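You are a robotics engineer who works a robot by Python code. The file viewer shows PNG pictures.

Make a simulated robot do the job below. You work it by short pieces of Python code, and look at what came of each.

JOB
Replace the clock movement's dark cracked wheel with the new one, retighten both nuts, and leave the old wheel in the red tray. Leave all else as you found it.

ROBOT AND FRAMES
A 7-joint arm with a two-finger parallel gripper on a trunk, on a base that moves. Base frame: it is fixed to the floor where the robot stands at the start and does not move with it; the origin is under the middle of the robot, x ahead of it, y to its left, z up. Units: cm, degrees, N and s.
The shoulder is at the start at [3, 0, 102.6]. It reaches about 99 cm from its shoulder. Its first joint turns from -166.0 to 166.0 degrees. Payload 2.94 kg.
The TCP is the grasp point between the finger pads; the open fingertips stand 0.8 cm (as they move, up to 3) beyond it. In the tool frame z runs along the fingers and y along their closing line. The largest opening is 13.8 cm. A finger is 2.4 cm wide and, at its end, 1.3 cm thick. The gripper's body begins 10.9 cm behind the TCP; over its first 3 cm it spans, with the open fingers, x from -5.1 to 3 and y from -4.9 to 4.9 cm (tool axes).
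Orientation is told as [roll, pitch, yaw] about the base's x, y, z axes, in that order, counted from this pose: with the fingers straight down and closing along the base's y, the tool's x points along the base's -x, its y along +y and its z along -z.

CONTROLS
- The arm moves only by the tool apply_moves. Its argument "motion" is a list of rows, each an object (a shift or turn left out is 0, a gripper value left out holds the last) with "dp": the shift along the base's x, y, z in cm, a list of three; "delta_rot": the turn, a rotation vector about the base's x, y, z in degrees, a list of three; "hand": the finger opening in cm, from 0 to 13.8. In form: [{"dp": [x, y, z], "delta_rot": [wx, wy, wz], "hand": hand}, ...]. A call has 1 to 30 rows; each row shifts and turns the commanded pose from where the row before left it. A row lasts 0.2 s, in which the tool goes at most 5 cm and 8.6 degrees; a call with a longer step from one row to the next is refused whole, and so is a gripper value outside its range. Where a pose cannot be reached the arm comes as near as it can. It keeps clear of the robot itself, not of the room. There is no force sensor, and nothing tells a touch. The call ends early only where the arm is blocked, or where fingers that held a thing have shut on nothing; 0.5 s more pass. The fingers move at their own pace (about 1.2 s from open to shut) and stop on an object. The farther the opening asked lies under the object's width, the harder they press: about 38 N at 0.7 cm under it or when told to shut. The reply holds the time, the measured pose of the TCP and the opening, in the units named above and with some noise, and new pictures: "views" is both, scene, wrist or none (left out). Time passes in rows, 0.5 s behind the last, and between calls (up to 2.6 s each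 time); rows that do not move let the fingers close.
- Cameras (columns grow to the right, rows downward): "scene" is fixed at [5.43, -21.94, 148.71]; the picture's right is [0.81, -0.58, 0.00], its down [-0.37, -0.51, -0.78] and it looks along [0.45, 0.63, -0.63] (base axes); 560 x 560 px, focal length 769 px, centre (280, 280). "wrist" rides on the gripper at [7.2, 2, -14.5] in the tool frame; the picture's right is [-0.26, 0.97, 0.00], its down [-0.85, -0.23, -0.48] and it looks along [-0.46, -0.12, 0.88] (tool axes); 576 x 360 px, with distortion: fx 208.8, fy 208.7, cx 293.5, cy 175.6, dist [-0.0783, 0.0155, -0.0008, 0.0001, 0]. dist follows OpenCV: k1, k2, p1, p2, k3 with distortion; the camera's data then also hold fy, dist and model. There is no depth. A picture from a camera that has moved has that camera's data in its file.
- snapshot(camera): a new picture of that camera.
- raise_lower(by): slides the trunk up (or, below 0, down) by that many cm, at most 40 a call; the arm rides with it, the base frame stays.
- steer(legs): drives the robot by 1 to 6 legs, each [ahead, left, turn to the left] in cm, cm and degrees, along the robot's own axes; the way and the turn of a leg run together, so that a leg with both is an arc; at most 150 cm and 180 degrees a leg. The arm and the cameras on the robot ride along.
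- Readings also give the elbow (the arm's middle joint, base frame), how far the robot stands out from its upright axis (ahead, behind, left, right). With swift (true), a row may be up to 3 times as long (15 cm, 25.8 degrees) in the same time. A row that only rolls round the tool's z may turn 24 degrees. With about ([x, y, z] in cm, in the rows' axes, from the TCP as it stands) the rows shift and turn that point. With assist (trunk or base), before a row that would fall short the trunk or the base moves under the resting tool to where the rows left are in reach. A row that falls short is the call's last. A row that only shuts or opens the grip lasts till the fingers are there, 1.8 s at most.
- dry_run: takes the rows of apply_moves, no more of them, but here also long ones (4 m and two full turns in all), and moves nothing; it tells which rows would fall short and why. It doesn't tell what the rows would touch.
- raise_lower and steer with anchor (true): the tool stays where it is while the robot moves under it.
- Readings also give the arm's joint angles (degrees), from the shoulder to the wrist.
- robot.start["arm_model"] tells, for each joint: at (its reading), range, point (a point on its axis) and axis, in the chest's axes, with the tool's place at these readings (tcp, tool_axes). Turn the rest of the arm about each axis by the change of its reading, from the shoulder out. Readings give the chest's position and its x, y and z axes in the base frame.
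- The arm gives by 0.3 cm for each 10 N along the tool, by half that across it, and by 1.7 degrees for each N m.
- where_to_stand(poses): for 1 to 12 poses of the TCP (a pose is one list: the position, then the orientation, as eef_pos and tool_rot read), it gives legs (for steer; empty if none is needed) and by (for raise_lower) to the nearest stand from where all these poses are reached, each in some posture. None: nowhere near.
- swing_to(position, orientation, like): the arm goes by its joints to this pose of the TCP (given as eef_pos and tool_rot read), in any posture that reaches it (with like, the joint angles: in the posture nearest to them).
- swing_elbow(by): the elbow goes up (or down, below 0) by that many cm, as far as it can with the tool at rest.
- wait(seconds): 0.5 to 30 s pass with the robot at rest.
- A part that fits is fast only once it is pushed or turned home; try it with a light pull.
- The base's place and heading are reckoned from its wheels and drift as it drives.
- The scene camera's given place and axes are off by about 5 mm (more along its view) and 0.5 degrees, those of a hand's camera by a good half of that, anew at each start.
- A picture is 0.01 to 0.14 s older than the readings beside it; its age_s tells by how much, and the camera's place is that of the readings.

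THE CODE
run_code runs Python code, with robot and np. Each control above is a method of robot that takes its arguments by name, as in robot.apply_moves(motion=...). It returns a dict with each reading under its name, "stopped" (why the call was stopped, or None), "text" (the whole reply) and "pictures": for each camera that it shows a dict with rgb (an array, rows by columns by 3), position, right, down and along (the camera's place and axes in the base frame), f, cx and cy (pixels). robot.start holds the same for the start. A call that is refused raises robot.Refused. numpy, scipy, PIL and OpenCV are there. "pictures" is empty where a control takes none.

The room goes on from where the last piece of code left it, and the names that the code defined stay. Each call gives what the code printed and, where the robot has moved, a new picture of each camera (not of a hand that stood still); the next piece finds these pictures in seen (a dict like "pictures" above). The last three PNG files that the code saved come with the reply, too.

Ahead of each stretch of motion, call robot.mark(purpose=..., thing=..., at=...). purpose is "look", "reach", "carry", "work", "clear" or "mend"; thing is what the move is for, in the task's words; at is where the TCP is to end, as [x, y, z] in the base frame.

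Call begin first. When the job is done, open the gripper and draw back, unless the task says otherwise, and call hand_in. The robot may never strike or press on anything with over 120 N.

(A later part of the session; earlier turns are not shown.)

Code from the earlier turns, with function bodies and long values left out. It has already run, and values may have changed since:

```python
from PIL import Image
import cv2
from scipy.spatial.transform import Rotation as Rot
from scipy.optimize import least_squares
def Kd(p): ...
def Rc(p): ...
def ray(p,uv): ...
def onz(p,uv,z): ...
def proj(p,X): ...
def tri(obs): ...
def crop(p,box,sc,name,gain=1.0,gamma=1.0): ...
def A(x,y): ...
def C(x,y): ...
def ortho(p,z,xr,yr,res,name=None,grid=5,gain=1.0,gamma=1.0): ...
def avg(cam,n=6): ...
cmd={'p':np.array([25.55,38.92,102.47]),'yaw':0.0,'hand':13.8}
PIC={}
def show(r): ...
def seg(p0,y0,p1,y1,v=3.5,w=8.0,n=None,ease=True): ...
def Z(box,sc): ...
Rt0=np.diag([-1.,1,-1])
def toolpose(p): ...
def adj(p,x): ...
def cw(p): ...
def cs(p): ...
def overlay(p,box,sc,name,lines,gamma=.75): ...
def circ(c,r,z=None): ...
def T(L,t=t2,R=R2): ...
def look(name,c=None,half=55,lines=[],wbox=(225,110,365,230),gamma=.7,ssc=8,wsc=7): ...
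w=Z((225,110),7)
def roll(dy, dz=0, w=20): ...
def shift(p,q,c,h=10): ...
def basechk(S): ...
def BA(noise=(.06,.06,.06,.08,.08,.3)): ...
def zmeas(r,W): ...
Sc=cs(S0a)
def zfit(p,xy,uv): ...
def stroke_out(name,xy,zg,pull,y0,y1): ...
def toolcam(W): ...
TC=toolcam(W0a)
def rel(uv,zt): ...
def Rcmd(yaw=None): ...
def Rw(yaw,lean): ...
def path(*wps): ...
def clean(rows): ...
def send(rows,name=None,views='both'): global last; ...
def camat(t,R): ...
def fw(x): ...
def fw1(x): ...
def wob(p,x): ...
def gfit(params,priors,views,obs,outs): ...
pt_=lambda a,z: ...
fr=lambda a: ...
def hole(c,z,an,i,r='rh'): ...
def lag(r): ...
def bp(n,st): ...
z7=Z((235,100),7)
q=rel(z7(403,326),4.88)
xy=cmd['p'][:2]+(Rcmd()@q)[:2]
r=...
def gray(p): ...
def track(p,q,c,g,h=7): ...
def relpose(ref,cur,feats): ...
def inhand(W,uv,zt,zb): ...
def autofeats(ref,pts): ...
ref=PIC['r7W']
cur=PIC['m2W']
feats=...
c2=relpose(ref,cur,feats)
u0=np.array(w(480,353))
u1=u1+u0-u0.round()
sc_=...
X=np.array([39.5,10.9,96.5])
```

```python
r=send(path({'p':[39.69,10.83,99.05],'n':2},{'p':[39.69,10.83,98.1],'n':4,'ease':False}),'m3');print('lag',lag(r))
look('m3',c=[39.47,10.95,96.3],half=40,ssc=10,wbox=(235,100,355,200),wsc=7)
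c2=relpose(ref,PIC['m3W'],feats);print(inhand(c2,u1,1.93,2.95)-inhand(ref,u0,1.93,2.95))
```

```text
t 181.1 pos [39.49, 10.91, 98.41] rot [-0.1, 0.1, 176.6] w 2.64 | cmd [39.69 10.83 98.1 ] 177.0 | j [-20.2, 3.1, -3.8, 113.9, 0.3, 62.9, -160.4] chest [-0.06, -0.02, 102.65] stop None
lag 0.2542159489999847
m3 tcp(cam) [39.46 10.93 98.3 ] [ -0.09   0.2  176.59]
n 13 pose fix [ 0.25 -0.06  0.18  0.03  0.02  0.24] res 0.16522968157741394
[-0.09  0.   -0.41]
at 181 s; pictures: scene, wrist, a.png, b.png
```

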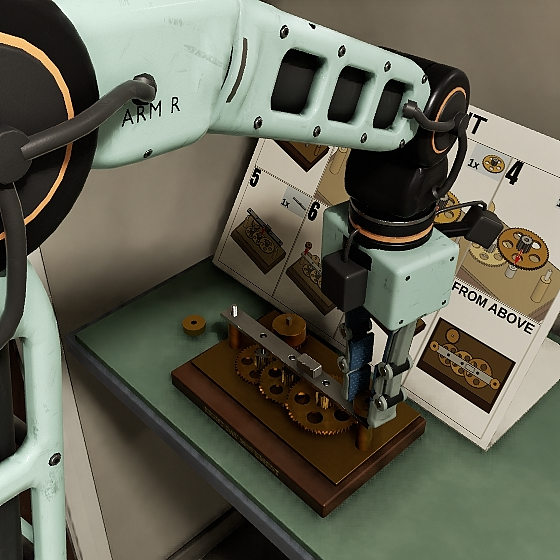

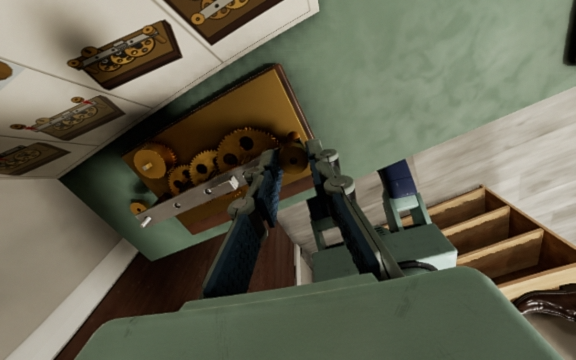

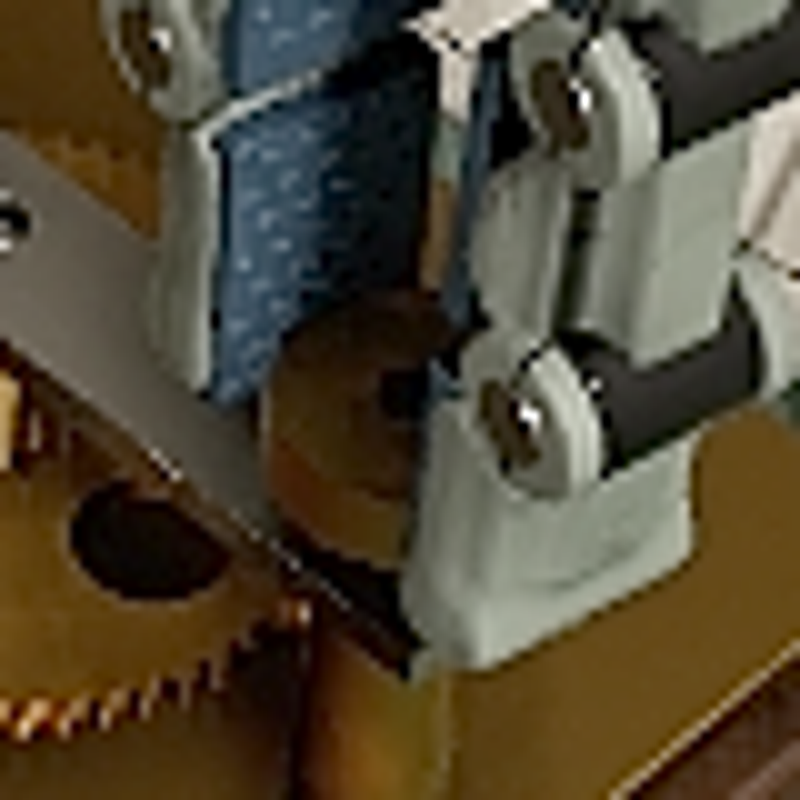

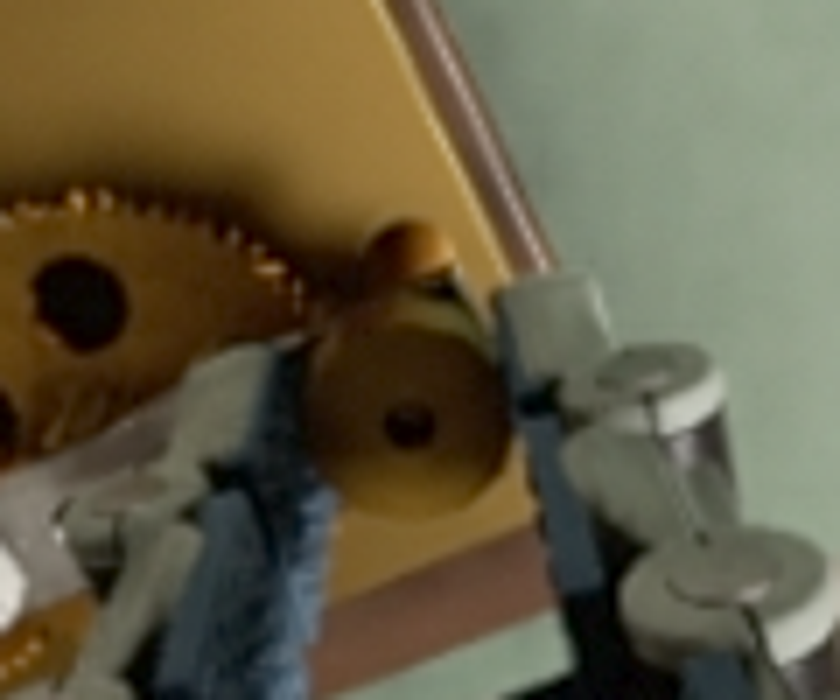

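```python
robot.mark(purpose='work',thing='right nut',at=[39.6,10.86,98.0])
rows=roll(-320,0,20);rows[0]['dp']=[-.06,.02,0]
r=send(rows,'m4');print('lag',lag(r));basechk(r['pictures']['scene'])
def strip(ps,box,sc,name,gamma=.65):
    ims=[np.array(Image.fromarray((np.clip((p['rgb']/255.)**gamma,0,1)*255).astype(np.uint8)).crop(box).resize((int((box[2]-box[0])*sc),int((box[3]-box[1])*sc)),Image.BICUBIC)) for p in ps]
    Image.fromarray(np.hstack(ims)).save(name)
Sof=lambda n:PIC[n]['pictures']['scene'];Wof=lambda n:PIC[n]['pictures']['wrist']
strip([Sof('r1'),Sof('r5a'),Sof('r6a'),Sof('m4')],(347,385,387,435),9,'a.png')
strip([Wof('r1'),Wof('r5a'),Wof('r6a'),Wof('m4')],(273,138,313,182),9,'b.png',gamma=1)
for n in ('r3a','r4a','r5a','r6a','m4'): print(n,track(Sof('r1'),Sof(n),(366,418),(366,417),4),track(Sof('r1'),Sof(n),(366,393),(366,392),4))
```

```text
t 185.1 pos [39.6, 10.85, 98.29] rot [-0.2, 0.1, -142.9] w 2.64 | cmd [39.63 10.85 98.1 ] -143.0 | j [-26.4, 3.2, -10.4, 114.0, 0.9, 62.9, 158.5] chest [-0.03, -0.02, 102.64] stop None
lag 0.17299541749999037
bFR [ 0.57 -0.47  0.99]; nutR [ 0.2  -1.89  0.62]; piv3 [-2.1   0.13  0.15]; piv1 [-1.05 -0.22  0.93]; pBR [-0.72 -0.33  0.98]; key [-23.63 -15.09   0.69]; bFL [-0.47  0.43  0.99]; 
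r3a (array([365.75, 417.5 ]), 0.9321135878562927) (array([365.38, 392.75]), 0.8904238343238831)
r4a (array([365.25, 416.75]), 0.9389727711677551) (array([365.38, 392.  ]), 0.9456912875175476)
r5a (array([365.5 , 416.12]), 0.9578666090965271) (array([363.25, 391.12]), 0.8649949431419373)
r6a (array([364.12, 415.12]), 0.9118419289588928) (array([362.88, 391.  ]), 0.8221337795257568)
m4 (array([366.5 , 415.62]), 0.9236810803413391) (array([364., 391.]), 0.8854630589485168)
at 185 s; pictures: scene, wrist, a.png, b.png
```

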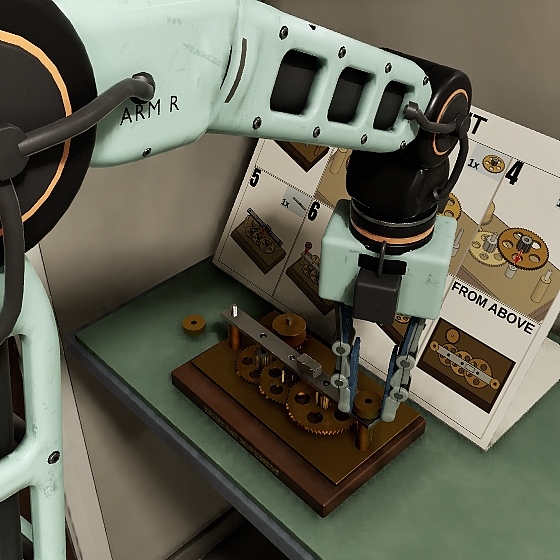

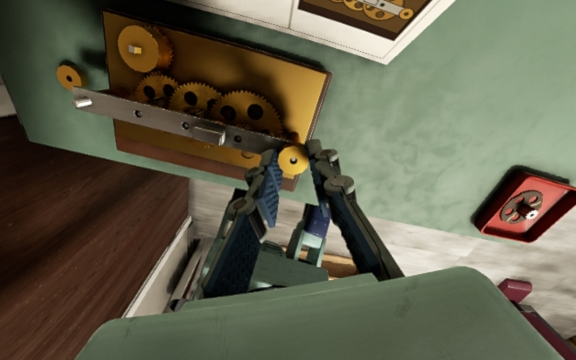

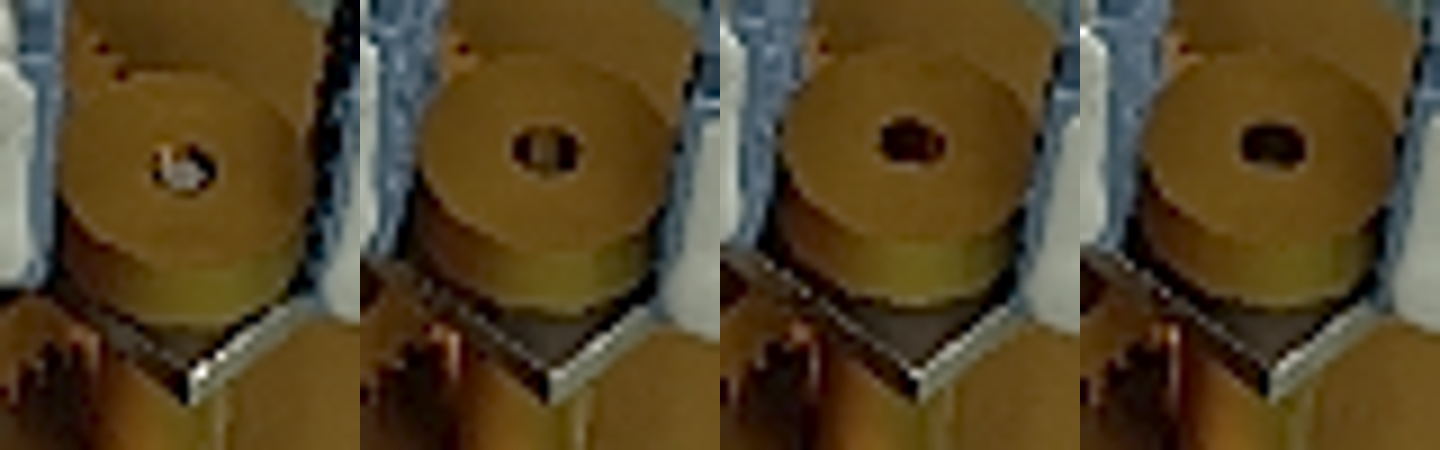

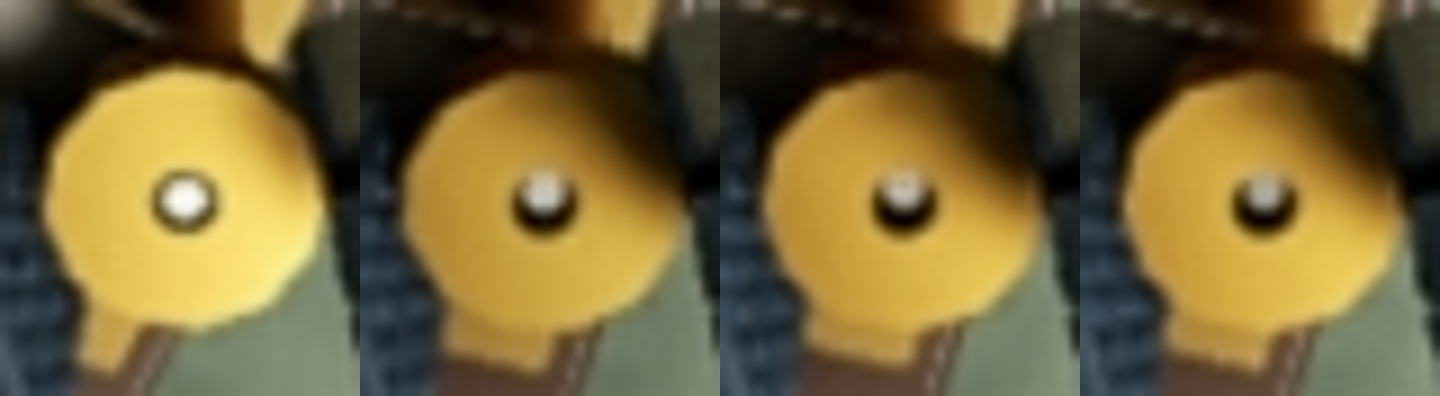

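```python
def yawlag(r):
    y2=Rot.from_matrix(toolpose(r['pictures']['wrist'])[1]@Rt0).as_euler('xyz',degrees=True)[2] if 'wrist' in r['pictures'] else r['tool_rot'][2]
    return np.mean([((y-cmd['yaw'])+180)%360-180 for y in (r['tool_rot'][2],y2)])
def regrip(name,xy,zg,y0):
    d0=np.array([xy[0],xy[1],zg])-cmd['p'];back=roll(y0-cmd['yaw'],0,23.5);back[0]['dp']=d0.tolist()
    r=send([{'hand':4.0}]+back+[{'hand':1.7}],name,views='both');assert 2.45<r['width']<2.8
    return r
rem=1120
for i in range(3):
    regrip('m5%da'%i,(39.6,10.85),97.95+rem/3600,177)
    r=send(roll(-320,-.12,22),'m5%db'%i);rem-=320
    u,sc_=track(Sof('r1'),r['pictures']['scene'],(366,418),(366,417),4)
    print('  lag %.2f yawlag %.2f'%(lag(r),yawlag(r)),u,sc_);basechk(r['pictures']['scene'])
    if abs(yawlag(r))>.7 or u[1]>417.55: break
strip([Sof('r1'),Sof('r3a'),r['pictures']['scene']],(347,385,387,435),9,'a.png')
strip([Wof('r1'),Wof('r3a'),r['pictures']['wrist']],(273,138,313,182),9,'b.png',gamma=1)
```

```text
t 189.6 pos [39.41, 10.87, 98.34] rot [0.1, -0.1, 176.7] w 2.68 | cmd [39.6  10.85 98.26] 177.0 | j [-14.1, 3.0, 2.5, 114.0, -0.1, 63.0, -160.0] chest [-0.03, -0.02, 102.64] stop None
t 193.2 pos [39.43, 10.87, 98.39] rot [0.0, 0.0, -143.3] w 2.68 | cmd [39.6  10.85 98.14] -143.0 | j [-21.4, 3.1, -5.1, 114.0, 0.4, 62.9, 159.4] chest [-0.03, -0.02, 102.64] stop None
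  lag 0.19 yawlag -0.32 [365.75 416.25] 0.9550573825836182
bFR [ 0.58 -0.46  0.99]; nutR [ 0.11 -1.52  0.67]; piv3 [-5.01 -2.17  0.29]; piv1 [-1.04 -0.19  0.93]; pBR [-0.74 -0.32  0.98]; key [-24.   -15.28   0.68]; bFL [-0.46  0.42  0.99]; 
t 197.9 pos [39.44, 10.9, 98.38] rot [0.2, 0.2, 177.1] w 2.68 | cmd [39.6  10.85 98.17] 177.0 | j [-10.2, 3.1, 6.8, 114.1, -0.6, 62.8, -159.8] chest [-0.03, -0.02, 102.64] stop None
t 201.5 pos [39.55, 10.92, 98.26] rot [0.0, 0.1, -143.2] w 2.68 | cmd [39.6  10.85 98.05] -143.0 | j [-18.4, 3.1, -2.0, 114.2, 0.2, 62.6, 159.5] chest [-0.03, -0.02, 102.64] stop None
  lag 0.11 yawlag -0.19 [366.5  416.88] 0.9460497498512268
bFR [ 0.54 -0.46  0.99]; nutR [ 0.09 -0.95  0.76]; piv3 [-1.87 -1.68  0.33]; piv1 [-1.08 -0.2   0.92]; pBR [-0.78 -0.35  0.98]; key [-11.19 -14.17   0.48]; bFL [-0.49  0.41  0.99]; 
t 206.0 pos [39.59, 10.93, 98.29] rot [0.0, 0.1, 176.9] w 2.64 | cmd [39.6  10.85 98.08] 177.0 | j [-7.5, 3.3, 9.4, 114.0, -0.6, 62.8, -159.8] chest [-0.03, -0.02, 102.64] stop None
t 209.6 pos [39.48, 10.8, 98.22] rot [0.0, 0.1, -143.1] w 2.64 | cmd [39.6  10.85 97.96] -143.0 | j [-16.6, 3.2, 0.0, 114.2, -0.1, 62.5, 159.8] chest [-0.03, -0.02, 102.64] stop None
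  lag 0.20 yawlag -0.11 [366.62 417.62] 0.9432058334350586
bFR [ 0.51 -0.46  0.99]; nutR [-0.14 -0.81  0.74]; piv3 [-1.88 -1.47  0.33]; piv1 [-1.11 -0.23  0.93]; pBR [-0.76 -0.36  0.98]; key [-23.85 -15.17   0.69]; bFL [-0.47  0.42  0.99];
at 210 s; pictures: scene, wrist, a.png, b.png
```

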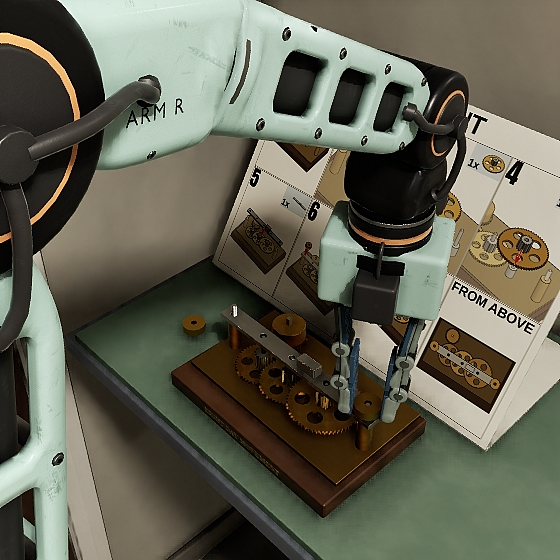

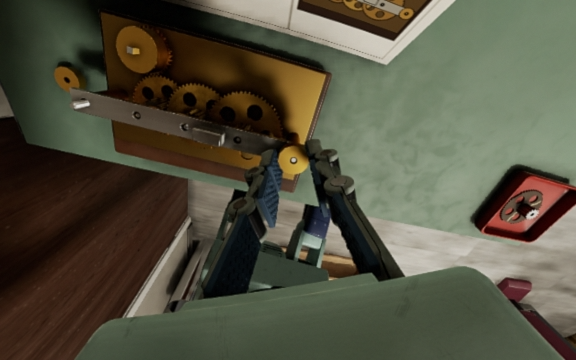

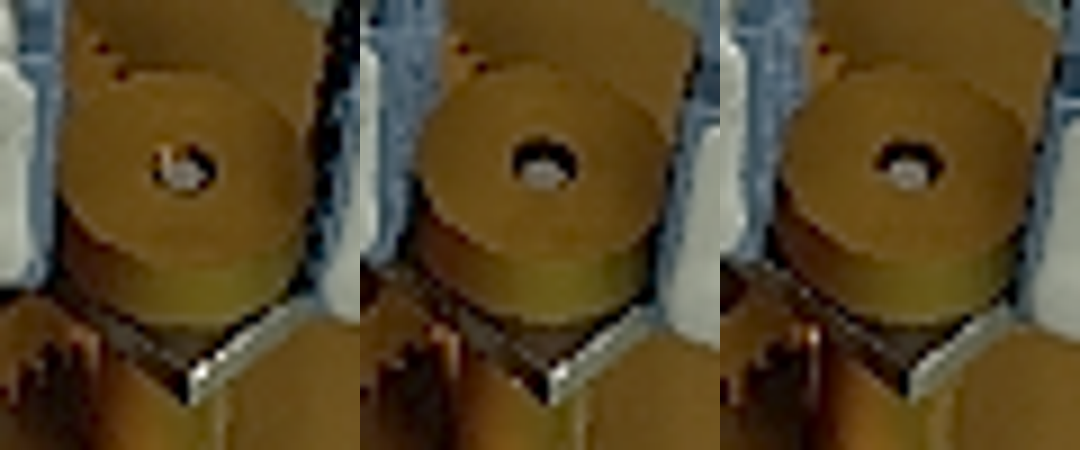

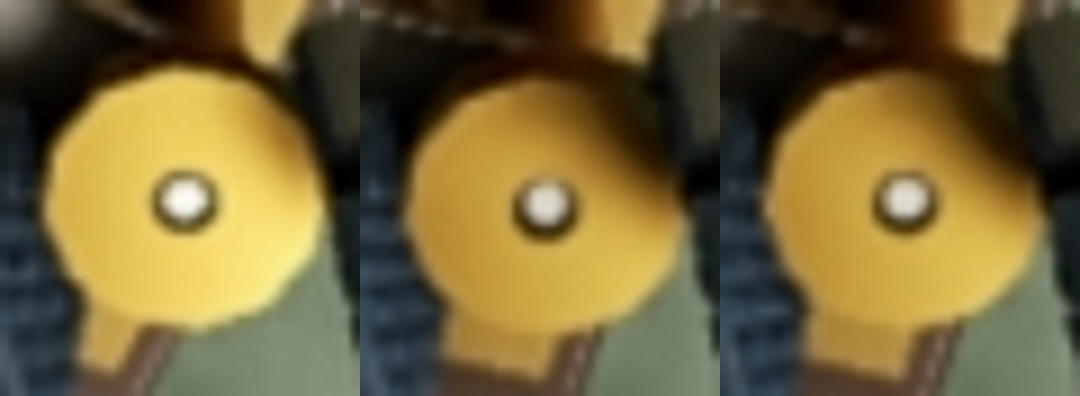

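```python
def baseshift(S,ref):
    out=[]
    for c_ in [(323,509),(422,420),(174,376)]:
        s_=shift(ref,S,c_)
        if s_ is not None and s_[2]>.95: out.append(np.hypot(s_[0],s_[1]))
    return max(out) if out else np.nan
def snug(name,first,ymin,step=16):
    Sref=last['pictures']['scene'];w0=last['width'];hist=[]
    r=send(roll(-first,-.06,18),name+'_0');i=0
    while True:
        yl=yawlag(r);bs=baseshift(r['pictures']['scene'],Sref);hist.append(r)
        print('   yaw %.0f yawlag %.2f w %.2f base %.2f'%(cmd['yaw'],yl,r['width'],bs))
        if yl>.55 or abs(r['width']-w0)>.025 or bs>1.0 or cmd['yaw']-step<ymin: break
        i+=1;r=send([{'delta_rot':[0,0,-step/2]}]*2,name+'_%d'%i)
    return hist
regrip('m6a',(39.58,10.86),97.9,130)
hist=snug('m7',120,-150)
strip([h_['pictures']['wrist'] for h_ in hist[-4:]],(273,138,313,182),9,'b.png',gamma=.7)
strip([Sof('r1'),hist[-1]['pictures']['scene']],(337,380,397,440),9,'a.png')
```

```text
t 213.7 pos [39.43, 10.94, 98.04] rot [-0.1, -0.1, 129.8] w 2.61 | cmd [39.58 10.86 97.9 ] 130.0 | j [-7.5, 3.3, 9.3, 114.3, -0.4, 62.5, -112.8] chest [-0.02, -0.02, 102.64] stop None
t 215.7 pos [39.6, 10.95, 98.12] rot [-0.1, -0.4, 9.9] w 2.61 | cmd [39.58 10.86 97.84] 10.0 | j [-11.1, 3.1, 5.7, 114.6, -0.4, 62.1, 7.0] chest [0.01, -0.03, 102.73] stop None
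   yaw 10 yawlag -0.11 w 2.61 base 0.21
t 216.4 pos [39.59, 10.94, 98.12] rot [0.1, -0.4, -6.0] w 2.61 | cmd [39.58 10.86 97.84] -6.0 | j [-11.6, 3.0, 5.3, 114.6, -0.5, 62.0, 23.0] chest [0.01, -0.03, 102.73] stop None
   yaw -6 yawlag -0.01 w 2.61 base 0.21
t 217.1 pos [39.59, 10.93, 98.11] rot [0.1, -0.4, -22.0] w 2.61 | cmd [39.58 10.86 97.84] -22.0 | j [-12.0, 3.1, 4.8, 114.6, -0.5, 62.1, 39.1] chest [0.0, -0.04, 102.73] stop None
   yaw -22 yawlag -0.01 w 2.61 base 0.19
t 217.8 pos [39.59, 10.92, 98.11] rot [0.1, -0.2, -37.9] w 2.61 | cmd [39.58 10.86 97.84] -38.0 | j [-12.5, 3.1, 4.3, 114.5, -0.4, 62.1, 54.8] chest [0.0, -0.04, 102.73] stop None
   yaw -38 yawlag 0.13 w 2.61 base 0.18
t 218.5 pos [39.56, 10.93, 98.11] rot [0.2, -0.2, -53.6] w 2.61 | cmd [39.58 10.86 97.84] -54.0 | j [-13.0, 3.2, 3.8, 114.5, -0.4, 62.2, 70.6] chest [-0.01, -0.04, 102.73] stop None
   yaw -54 yawlag 0.36 w 2.61 base 0.22
t 219.2 pos [39.55, 10.98, 98.11] rot [-0.2, 0.3, -69.0] w 2.65 | cmd [39.58 10.86 97.84] -70.0 | j [-13.3, 3.4, 3.3, 114.2, 0.0, 62.5, 85.7] chest [-0.02, -0.03, 102.73] stop None
   yaw -70 yawlag 1.00 w 2.65 base 0.25
at 219 s; pictures: scene, wrist, b.png, a.png
```

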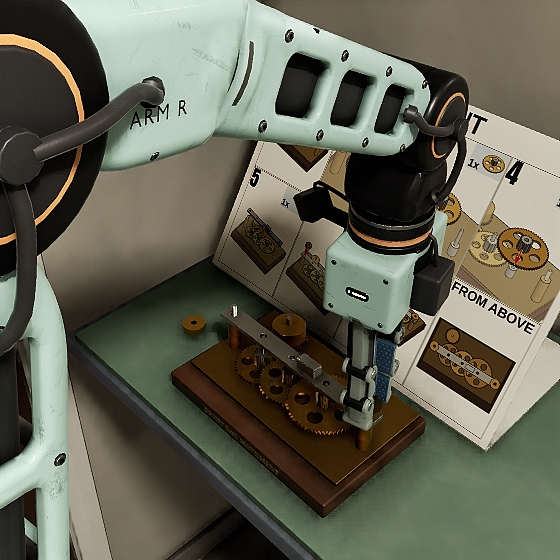

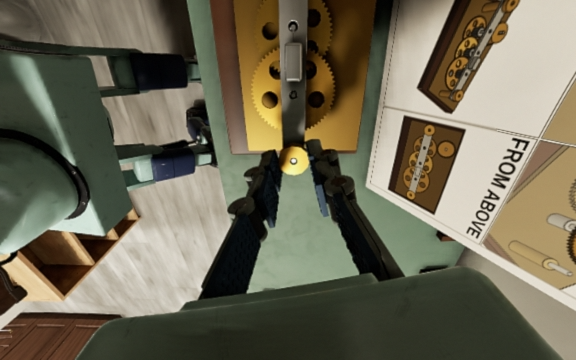

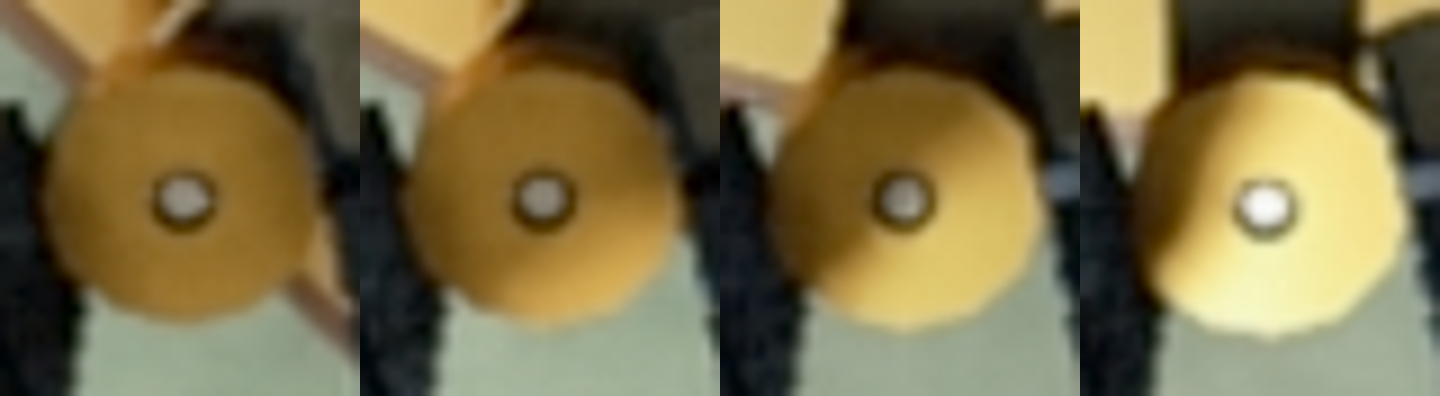

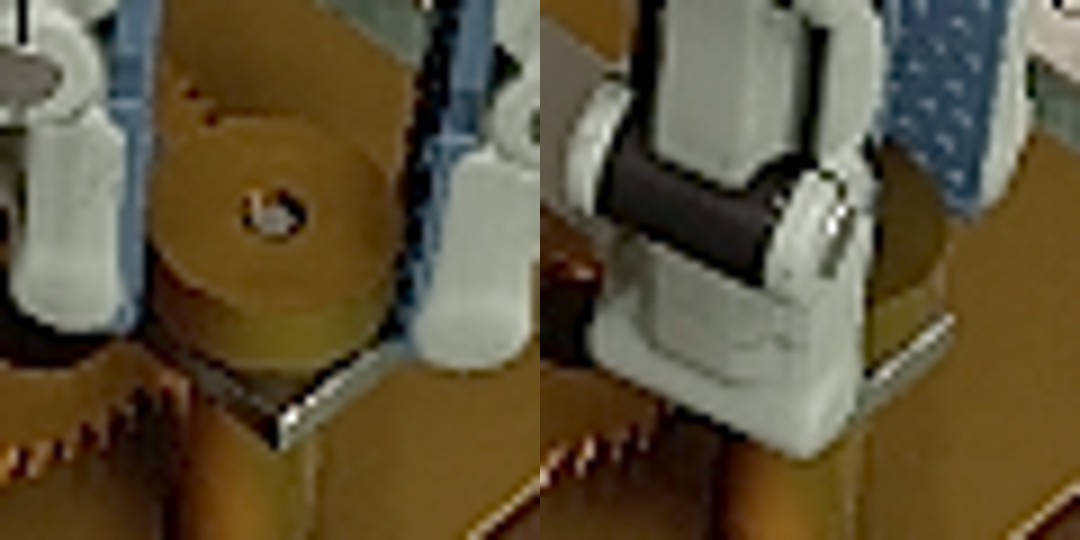

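```python
from scipy.ndimage import map_coordinates
def phase(W,zt=1.9):
    im=W['rgb'].astype(float);an=np.radians(np.arange(0,360,2.));rs=np.arange(1.1,1.6,.01);c_=rel((293.1,160.2),zt)
    for it in range(3):
        Pp=np.stack([c_[0]+np.outer(np.cos(an),rs),c_[1]+np.outer(np.sin(an),rs),np.full((len(an),len(rs)),zt)],-1)
        uv=proj(TC,Pp.reshape(-1,3));V=np.stack([map_coordinates(im[...,ch],[uv[:,1],uv[:,0]],order=3) for ch in range(3)],-1).reshape(len(an),len(rs),3)
        G=np.linalg.norm(np.gradient(V,axis=1),axis=2);rr=rs[G.argmax(1)];wt=np.minimum(G.max(1)/6,1)
        M=np.c_[np.ones_like(an),np.cos(an),np.sin(an),np.cos(2*an),np.sin(2*an),np.cos(12*an),np.sin(12*an)]
        x=least_squares(lambda x:(M@x-rr)*wt,[1.33,0,0,0,0,0,0],loss='cauchy',f_scale=.02).x;c_[:2]+=x[1:3]
    return np.degrees(np.arctan2(x[6],x[5]))/12%30,np.hypot(x[5],x[6])
for h_ in [PIC['r1']]+hist:
    ph,am=phase(h_['pictures']['wrist']);print(h_['tool_rot'][2],'in hand %.1f amp %.3f world %.1f'%(ph,am,(h_['tool_rot'][2]-ph)%30))
```

```text
-132.9 in hand 9.6 amp 0.017 world 7.5
9.9 in hand 13.7 amp 0.018 world 26.2
-6.0 in hand 15.0 amp 0.017 world 9.0
-22.0 in hand 17.0 amp 0.009 world 21.0
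-37.9 in hand 14.7 amp 0.012 world 7.4
-53.6 in hand 15.1 amp 0.010 world 21.3
-69.0 in hand 9.7 amp 0.012 world 11.3
at 219 s; pictures: none, as the robot has not moved
```

```python
Sref=Sof('m6a')
r=send([{'delta_rot':[0,0,-5]}]*2,'m8')
ph,am=phase(r['pictures']['wrist']);print('yawlag',yawlag(r),'in hand %.1f amp %.3f world %.1f'%(ph,am,(r['tool_rot'][2]-ph)%30),'base',baseshift(r['pictures']['scene'],Sref))
strip([hist[-2]['pictures']['wrist'],hist[-1]['pictures']['wrist'],r['pictures']['wrist']],(273,138,313,182),9,'b.png',gamma=.7)
```

```text
t 219.9 pos [39.56, 10.97, 98.1] rot [-0.1, 0.2, -79.7] w 2.71 | cmd [39.58 10.86 97.84] -80.0 | j [-13.6, 3.3, 2.9, 114.3, 0.1, 62.4, 96.2] chest [-0.02, -0.03, 102.73] stop None
yawlag 0.3205693340101732 in hand 29.3 amp 0.012 world 11.0 base 0.25122847327254166
at 220 s; pictures: scene, wrist, b.png
```

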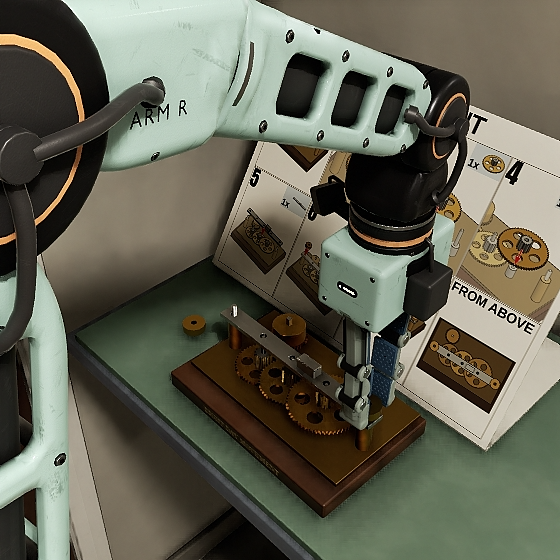

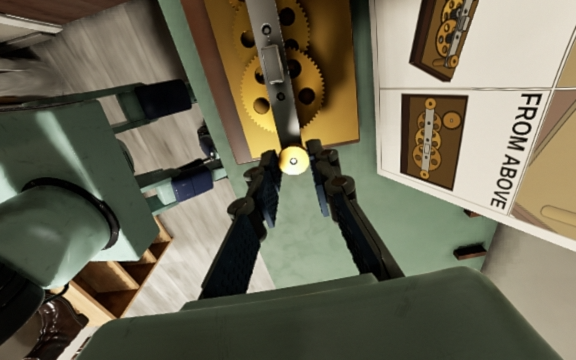

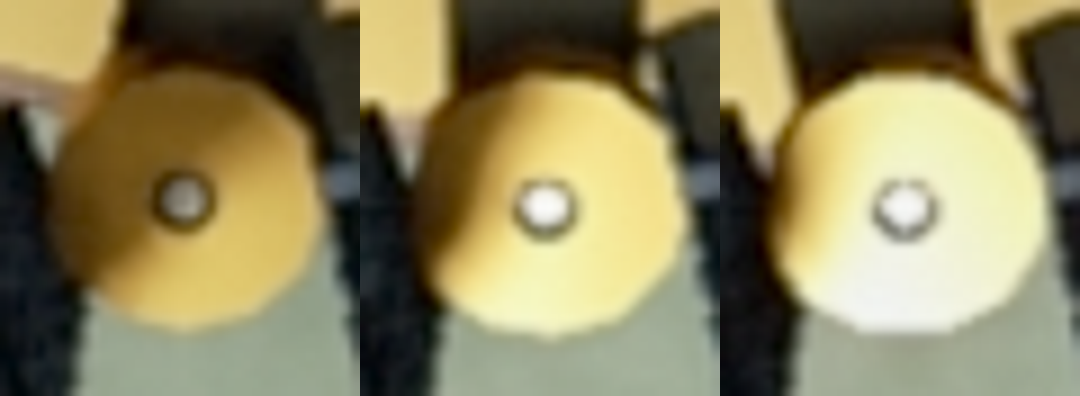

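```python
robot.mark(purpose='clear',thing='right nut',at=[39.58,10.86,101])
r=send(path({'hand':4.5},{'p':[39.58,10.86,101],'yaw':-68,'n':2}),'m9',views='none')
robot.mark(purpose='reach',thing='left nut',at=[36.15,36.5,90.6])
rows=path({'p':[36.4,34.5,100.8],'yaw':92,'n':19,'ease':False},{'p':[36.15,36.5,97.5],'yaw':109,'n':2},{'p':[36.15,36.5,93.5],'yaw':130,'n':3})
print(robot.dry_run(motion=clean(rows))['text'])
r=send(rows,'l0')
look('l0',c=[39.47,10.95,95.5],half=40,ssc=8,wbox=(235,100,355,200),wsc=7)
strip([PIC['c2S'],PIC['l0S']],(337,380,397,440),9,'a.png')
print(track(PIC['c2S'],PIC['l0S'],(366,418),(366,418),4),track(PIC['c2S'],PIC['l0S'],(367,403),(367,403),4),track(PIC['c2S'],PIC['l0S'],(363,448),(363,448),6))
```

```text
t 221.1 pos [39.48, 10.8, 101.2] rot [0.1, 0.3, -68.1] w 4.45 | cmd [ 39.58  10.86 101.  ] -68.0 | j [-13.2, 1.6, 3.2, 110.8, 0.2, 67.6, 84.4] chest [-0.02, -0.03, 102.73] stop None
every row is in reach
t 226.4 pos [36.12, 36.37, 93.68] rot [0.2, -0.1, 129.9] w 4.45 | cmd [36.15 36.5  93.5 ] 130.0 | j [-25.4, 24.7, 29.1, 96.3, -13.1, 62.6, -71.7] chest [-0.02, -0.02, 102.77] stop None
l0 tcp(cam) [36.08 36.55 93.61] [  0.15  -0.13 130.04]
(array([366.5 , 417.88]), 0.9666172862052917) (array([367.5, 403. ]), 0.7436907291412354) (array([363.  , 447.88]), 0.9681267738342285)
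at 226 s; pictures: scene, wrist, b.png, a.png
```

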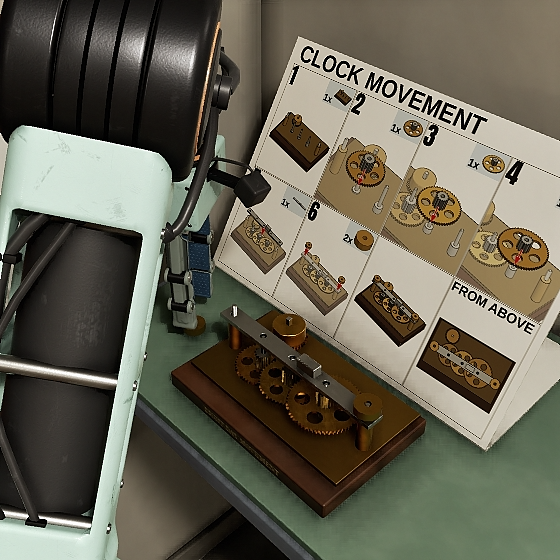

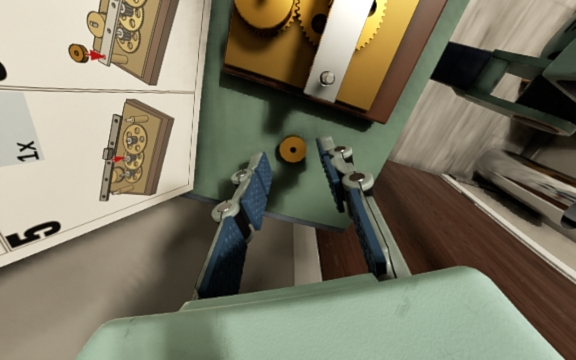

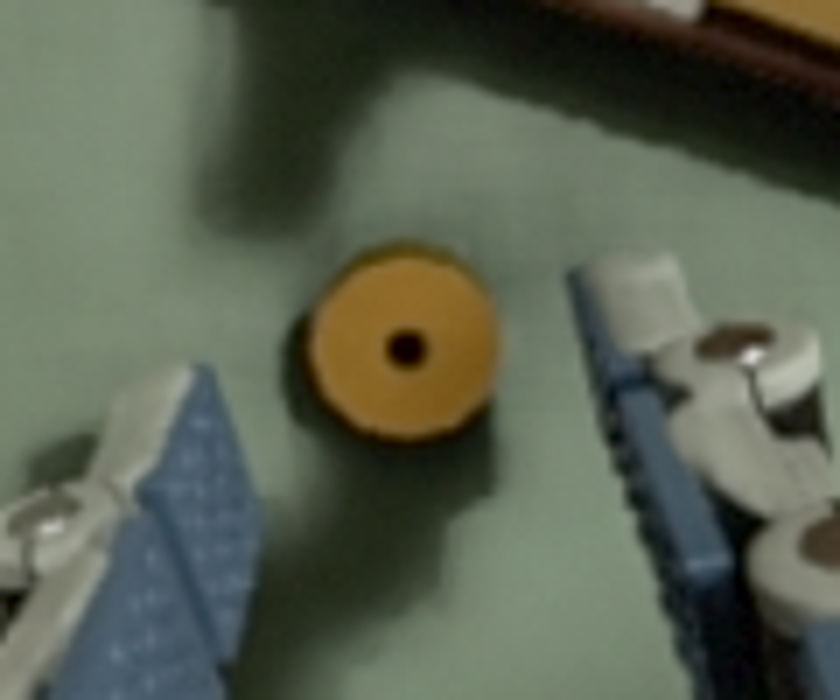

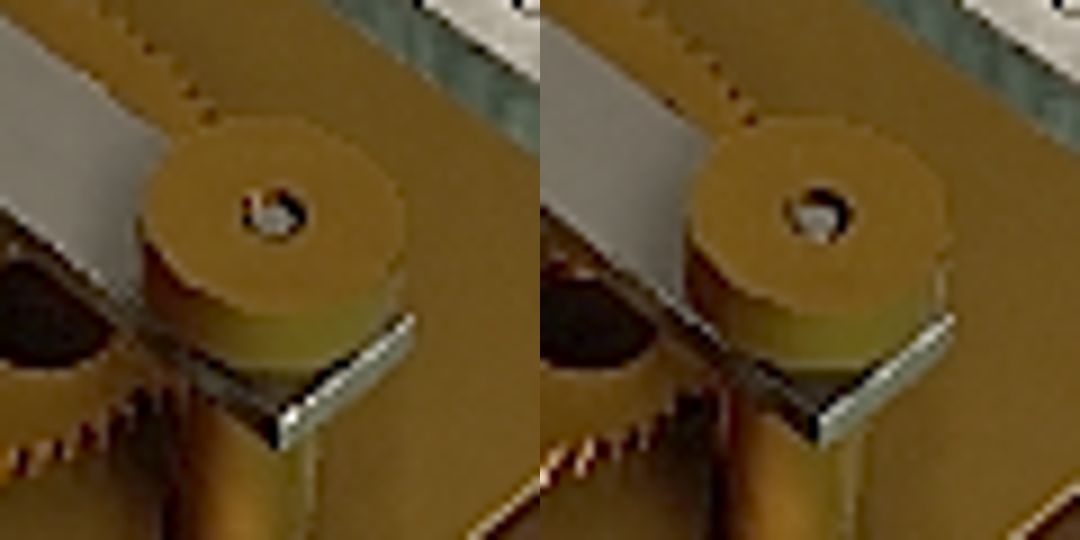

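```python
q=rel(z7(406,349),4.97);xy=cmd['p'][:2]+(Rcmd()@q)[:2];print(q,xy)
r=send(path({'p':[xy[0],xy[1],90.52],'v':1.3},{'hand':1.7}),'l1')
assert 2.5<r['width']<2.75
robot.mark(purpose='carry',thing='left nut',at=[37.25,29.5,98.4])
r=send(path({'p':[xy[0],xy[1],92.6],'yaw':134,'n':1},{'p':[36.3,35.8,100.6],'yaw':166,'n':4,'ease':False},{'p':[37.25,29.5,100.7],'yaw':198,'n':4,'ease':False},{'p':[37.25,29.5,99.4],'yaw':210,'n':3}),'l2')
look('l2',c=[37.1,29.5,96.3],half=40,ssc=10,wbox=(255,45,415,205),wsc=7)
ref=PIC['u14W'];cur=PIC['l2W']
featsL=[((288,65),89.9),((334,100),93.0),((479,96),89.9),((428,201),89.5),((478,178),96.0),((323,132),90.7),((342,128),90.7),((296,134),90.3),((153,30),87.3),((266,35),88.2),((362,46),88.2),((527,80),87.4),((172,184),87.3),((427,140),92.07),((402,143),92.07)]
c2=relpose(ref,cur,featsL)
u0=np.array(w(480,356));u1,sc_=track(ref,cur,u0.round(),u0,6);u1=u1+u0-u0.round();print(u0,u1,sc_)
print(inhand(c2,u1,1.93,2.95)-inhand(ref,u0,1.93,2.95))
for c_ in [(248,304),(235,295),(251,289)]: 
    u,sc_=track(PIC['u14S'],PIC['l2S'],c_,np.array(c_)+[0,-5],5);print(u-c_,sc_)
X=np.array([37.1,29.5,96.5]);print('expected',np.diff(proj(Sc,[X,X+[0,0,.7]]),axis=0))
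```

```text
[-0.16 -0.09  4.97] [36.12 36.69]
t 228.0 pos [35.97, 36.59, 90.72] rot [-0.1, -0.2, 129.8] w 2.59 | cmd [36.12 36.69 90.52] 130.0 | j [-26.0, 26.7, 28.4, 98.6, -14.5, 58.3, -70.3] chest [-0.03, -0.04, 102.77] stop None
t 230.8 pos [37.12, 29.39, 99.59] rot [0.2, -0.1, -150.1] w 2.59 | cmd [37.25 29.5  99.4 ] 210.0 | j [-3.8, 17.2, 45.0, 99.4, -13.1, 69.0, -157.6] chest [-0.02, -0.03, 102.77] stop None
l2 tcp(cam) [37.14 29.45 99.69] [   0.19   -0.03 -150.19]
n 13 pose fix [ 0.15 -0.07 -0.05 -0.04  0.01  0.65] res 0.17253846691612462
[293.07 160.36] [293.32 160.11] 0.9790012240409851
[ 0.   -0.16  0.76]
[ 1.   -4.88] 0.9275496006011963
[ 0.5  -4.38] 0.8284366130828857
[ 1.   -5.25] 0.9368603229522705
expected [[-0.19 -5.1 ]]
at 231 s; pictures: scene, wrist, a.png, b.png
```

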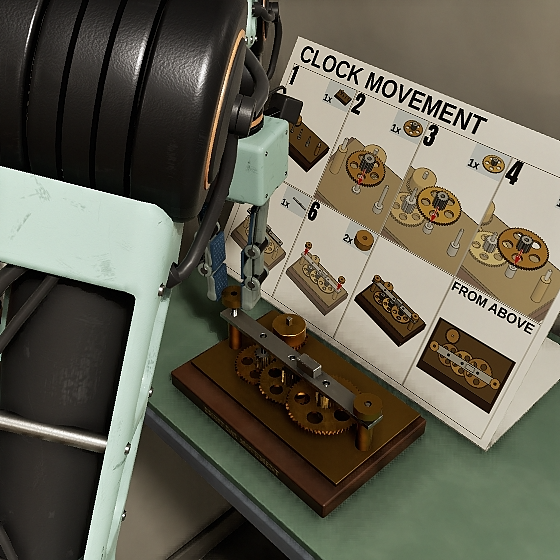

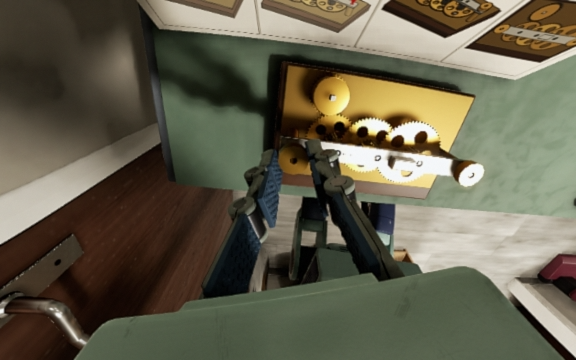

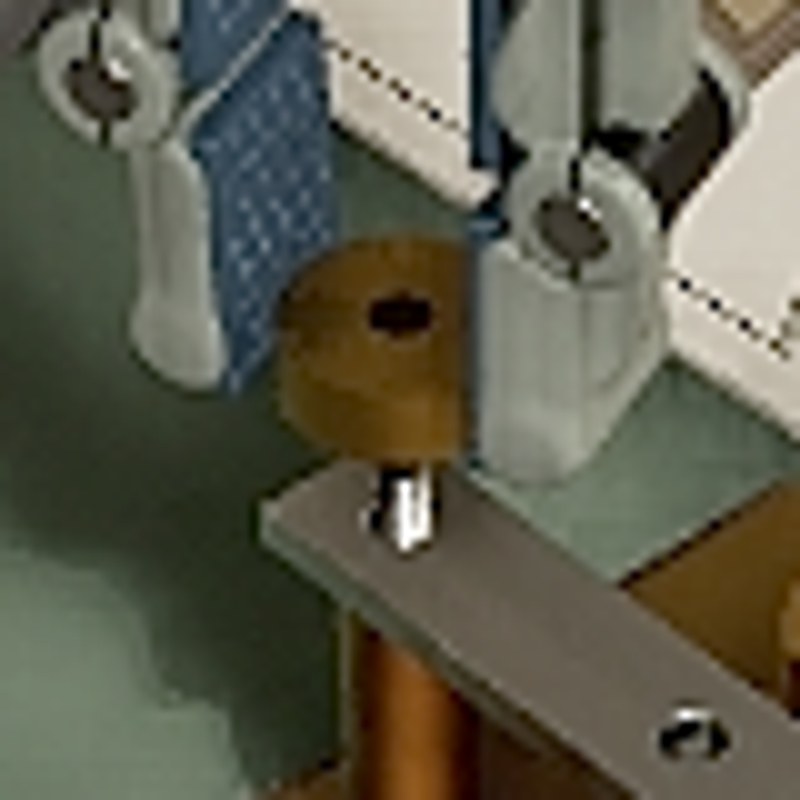

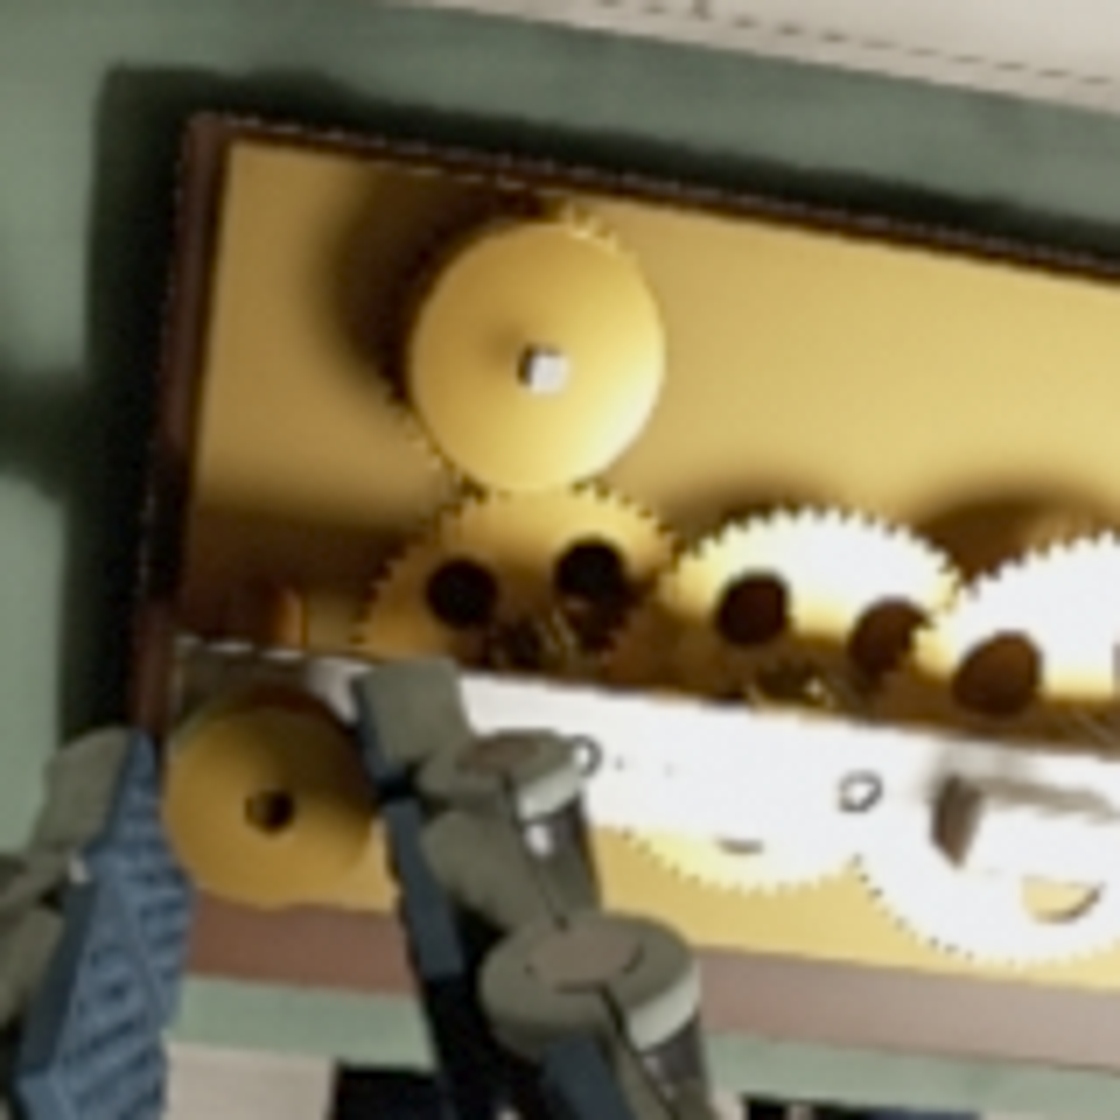

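```python
r=send(path({'p':[37.27,29.6,99.0],'n':2},{'p':[37.27,29.6,98.05],'n':4,'ease':False}),'l3');print('lag',lag(r))
c2=relpose(ref,r['pictures']['wrist'],featsL);dd=inhand(c2,u1,1.93,2.95)-inhand(ref,u0,1.93,2.95);print(dd)
if dd[2]<-.25:
    robot.mark(purpose='work',thing='left nut',at=[37.25,29.58,98.0])
    r=send(roll(-320,0,20),'l4');print('lag',lag(r),'yawlag',yawlag(r));basechk(r['pictures']['scene'])
    for n,S_ in [('640',PIC['u8S']),('960',Sof('u10a')),('1280',Sof('u11a')),('now',Sof('l4'))]: print(n,track(PIC['g1S'],S_,(236,318),(236,317),4),track(PIC['g1S'],S_,(235,296),(235,295),4))
    strip([PIC['g1S'],Sof('u10a'),Sof('u11a'),Sof('l4')],(215,285,255,335),9,'a.png')
    strip([PIC['g1W'],Wof('u10a'),Wof('u11a'),Wof('l4')],(273,138,313,182),9,'b.png',gamma=1)
```

```text
t 232.3 pos [37.15, 29.47, 98.49] rot [0.2, -0.1, -150.2] w 2.59 | cmd [37.27 29.6  98.05] 210.0 | j [-4.2, 18.0, 44.8, 100.4, -13.8, 67.3, -156.8] chest [-0.04, -0.05, 102.78] stop None
lag 0.4097497774999965
n 14 pose fix [ 0.22 -0.06  0.03  0.05  0.04  0.64] res 0.16178194698171974
[ 0.03 -0.06 -0.41]
t 236.3 pos [37.09, 29.48, 98.46] rot [0.0, 0.0, -110.0] w 2.59 | cmd [37.27 29.6  98.05] -110.0 | j [-41.3, 13.6, -0.5, 100.7, 0.1, 65.7, 150.8] chest [-0.04, -0.03, 102.77] stop None
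lag 0.3170428939999965 yawlag -0.007898143161270355
bFR [ 0.39 -0.39  0.99]; nutR [ 0.05 -0.43  0.87]; piv3 [-0.75 -0.6   0.91]; piv1 [-1.19 -0.17  0.93]; pBR [-0.8  -0.36  0.98]; key [-0.71 -0.06  0.98]; bFL [-0.79  0.5   1.  ]; 
640 (array([234.88, 317.  ]), 0.9752724170684814) (array([233.5 , 294.88]), 0.9065181016921997)
960 (array([235.12, 316.12]), 0.9501486420631409) (array([233.5 , 294.25]), 0.9167025089263916)
1280 (array([233.38, 315.88]), 0.9629790782928467) (array([233.  , 293.88]), 0.9295434951782227)
now (array([234., 316.]), 0.983712911605835) (array([233.5, 294. ]), 0.9351169466972351)
at 236 s; pictures: scene, wrist, a.png, b.png
```

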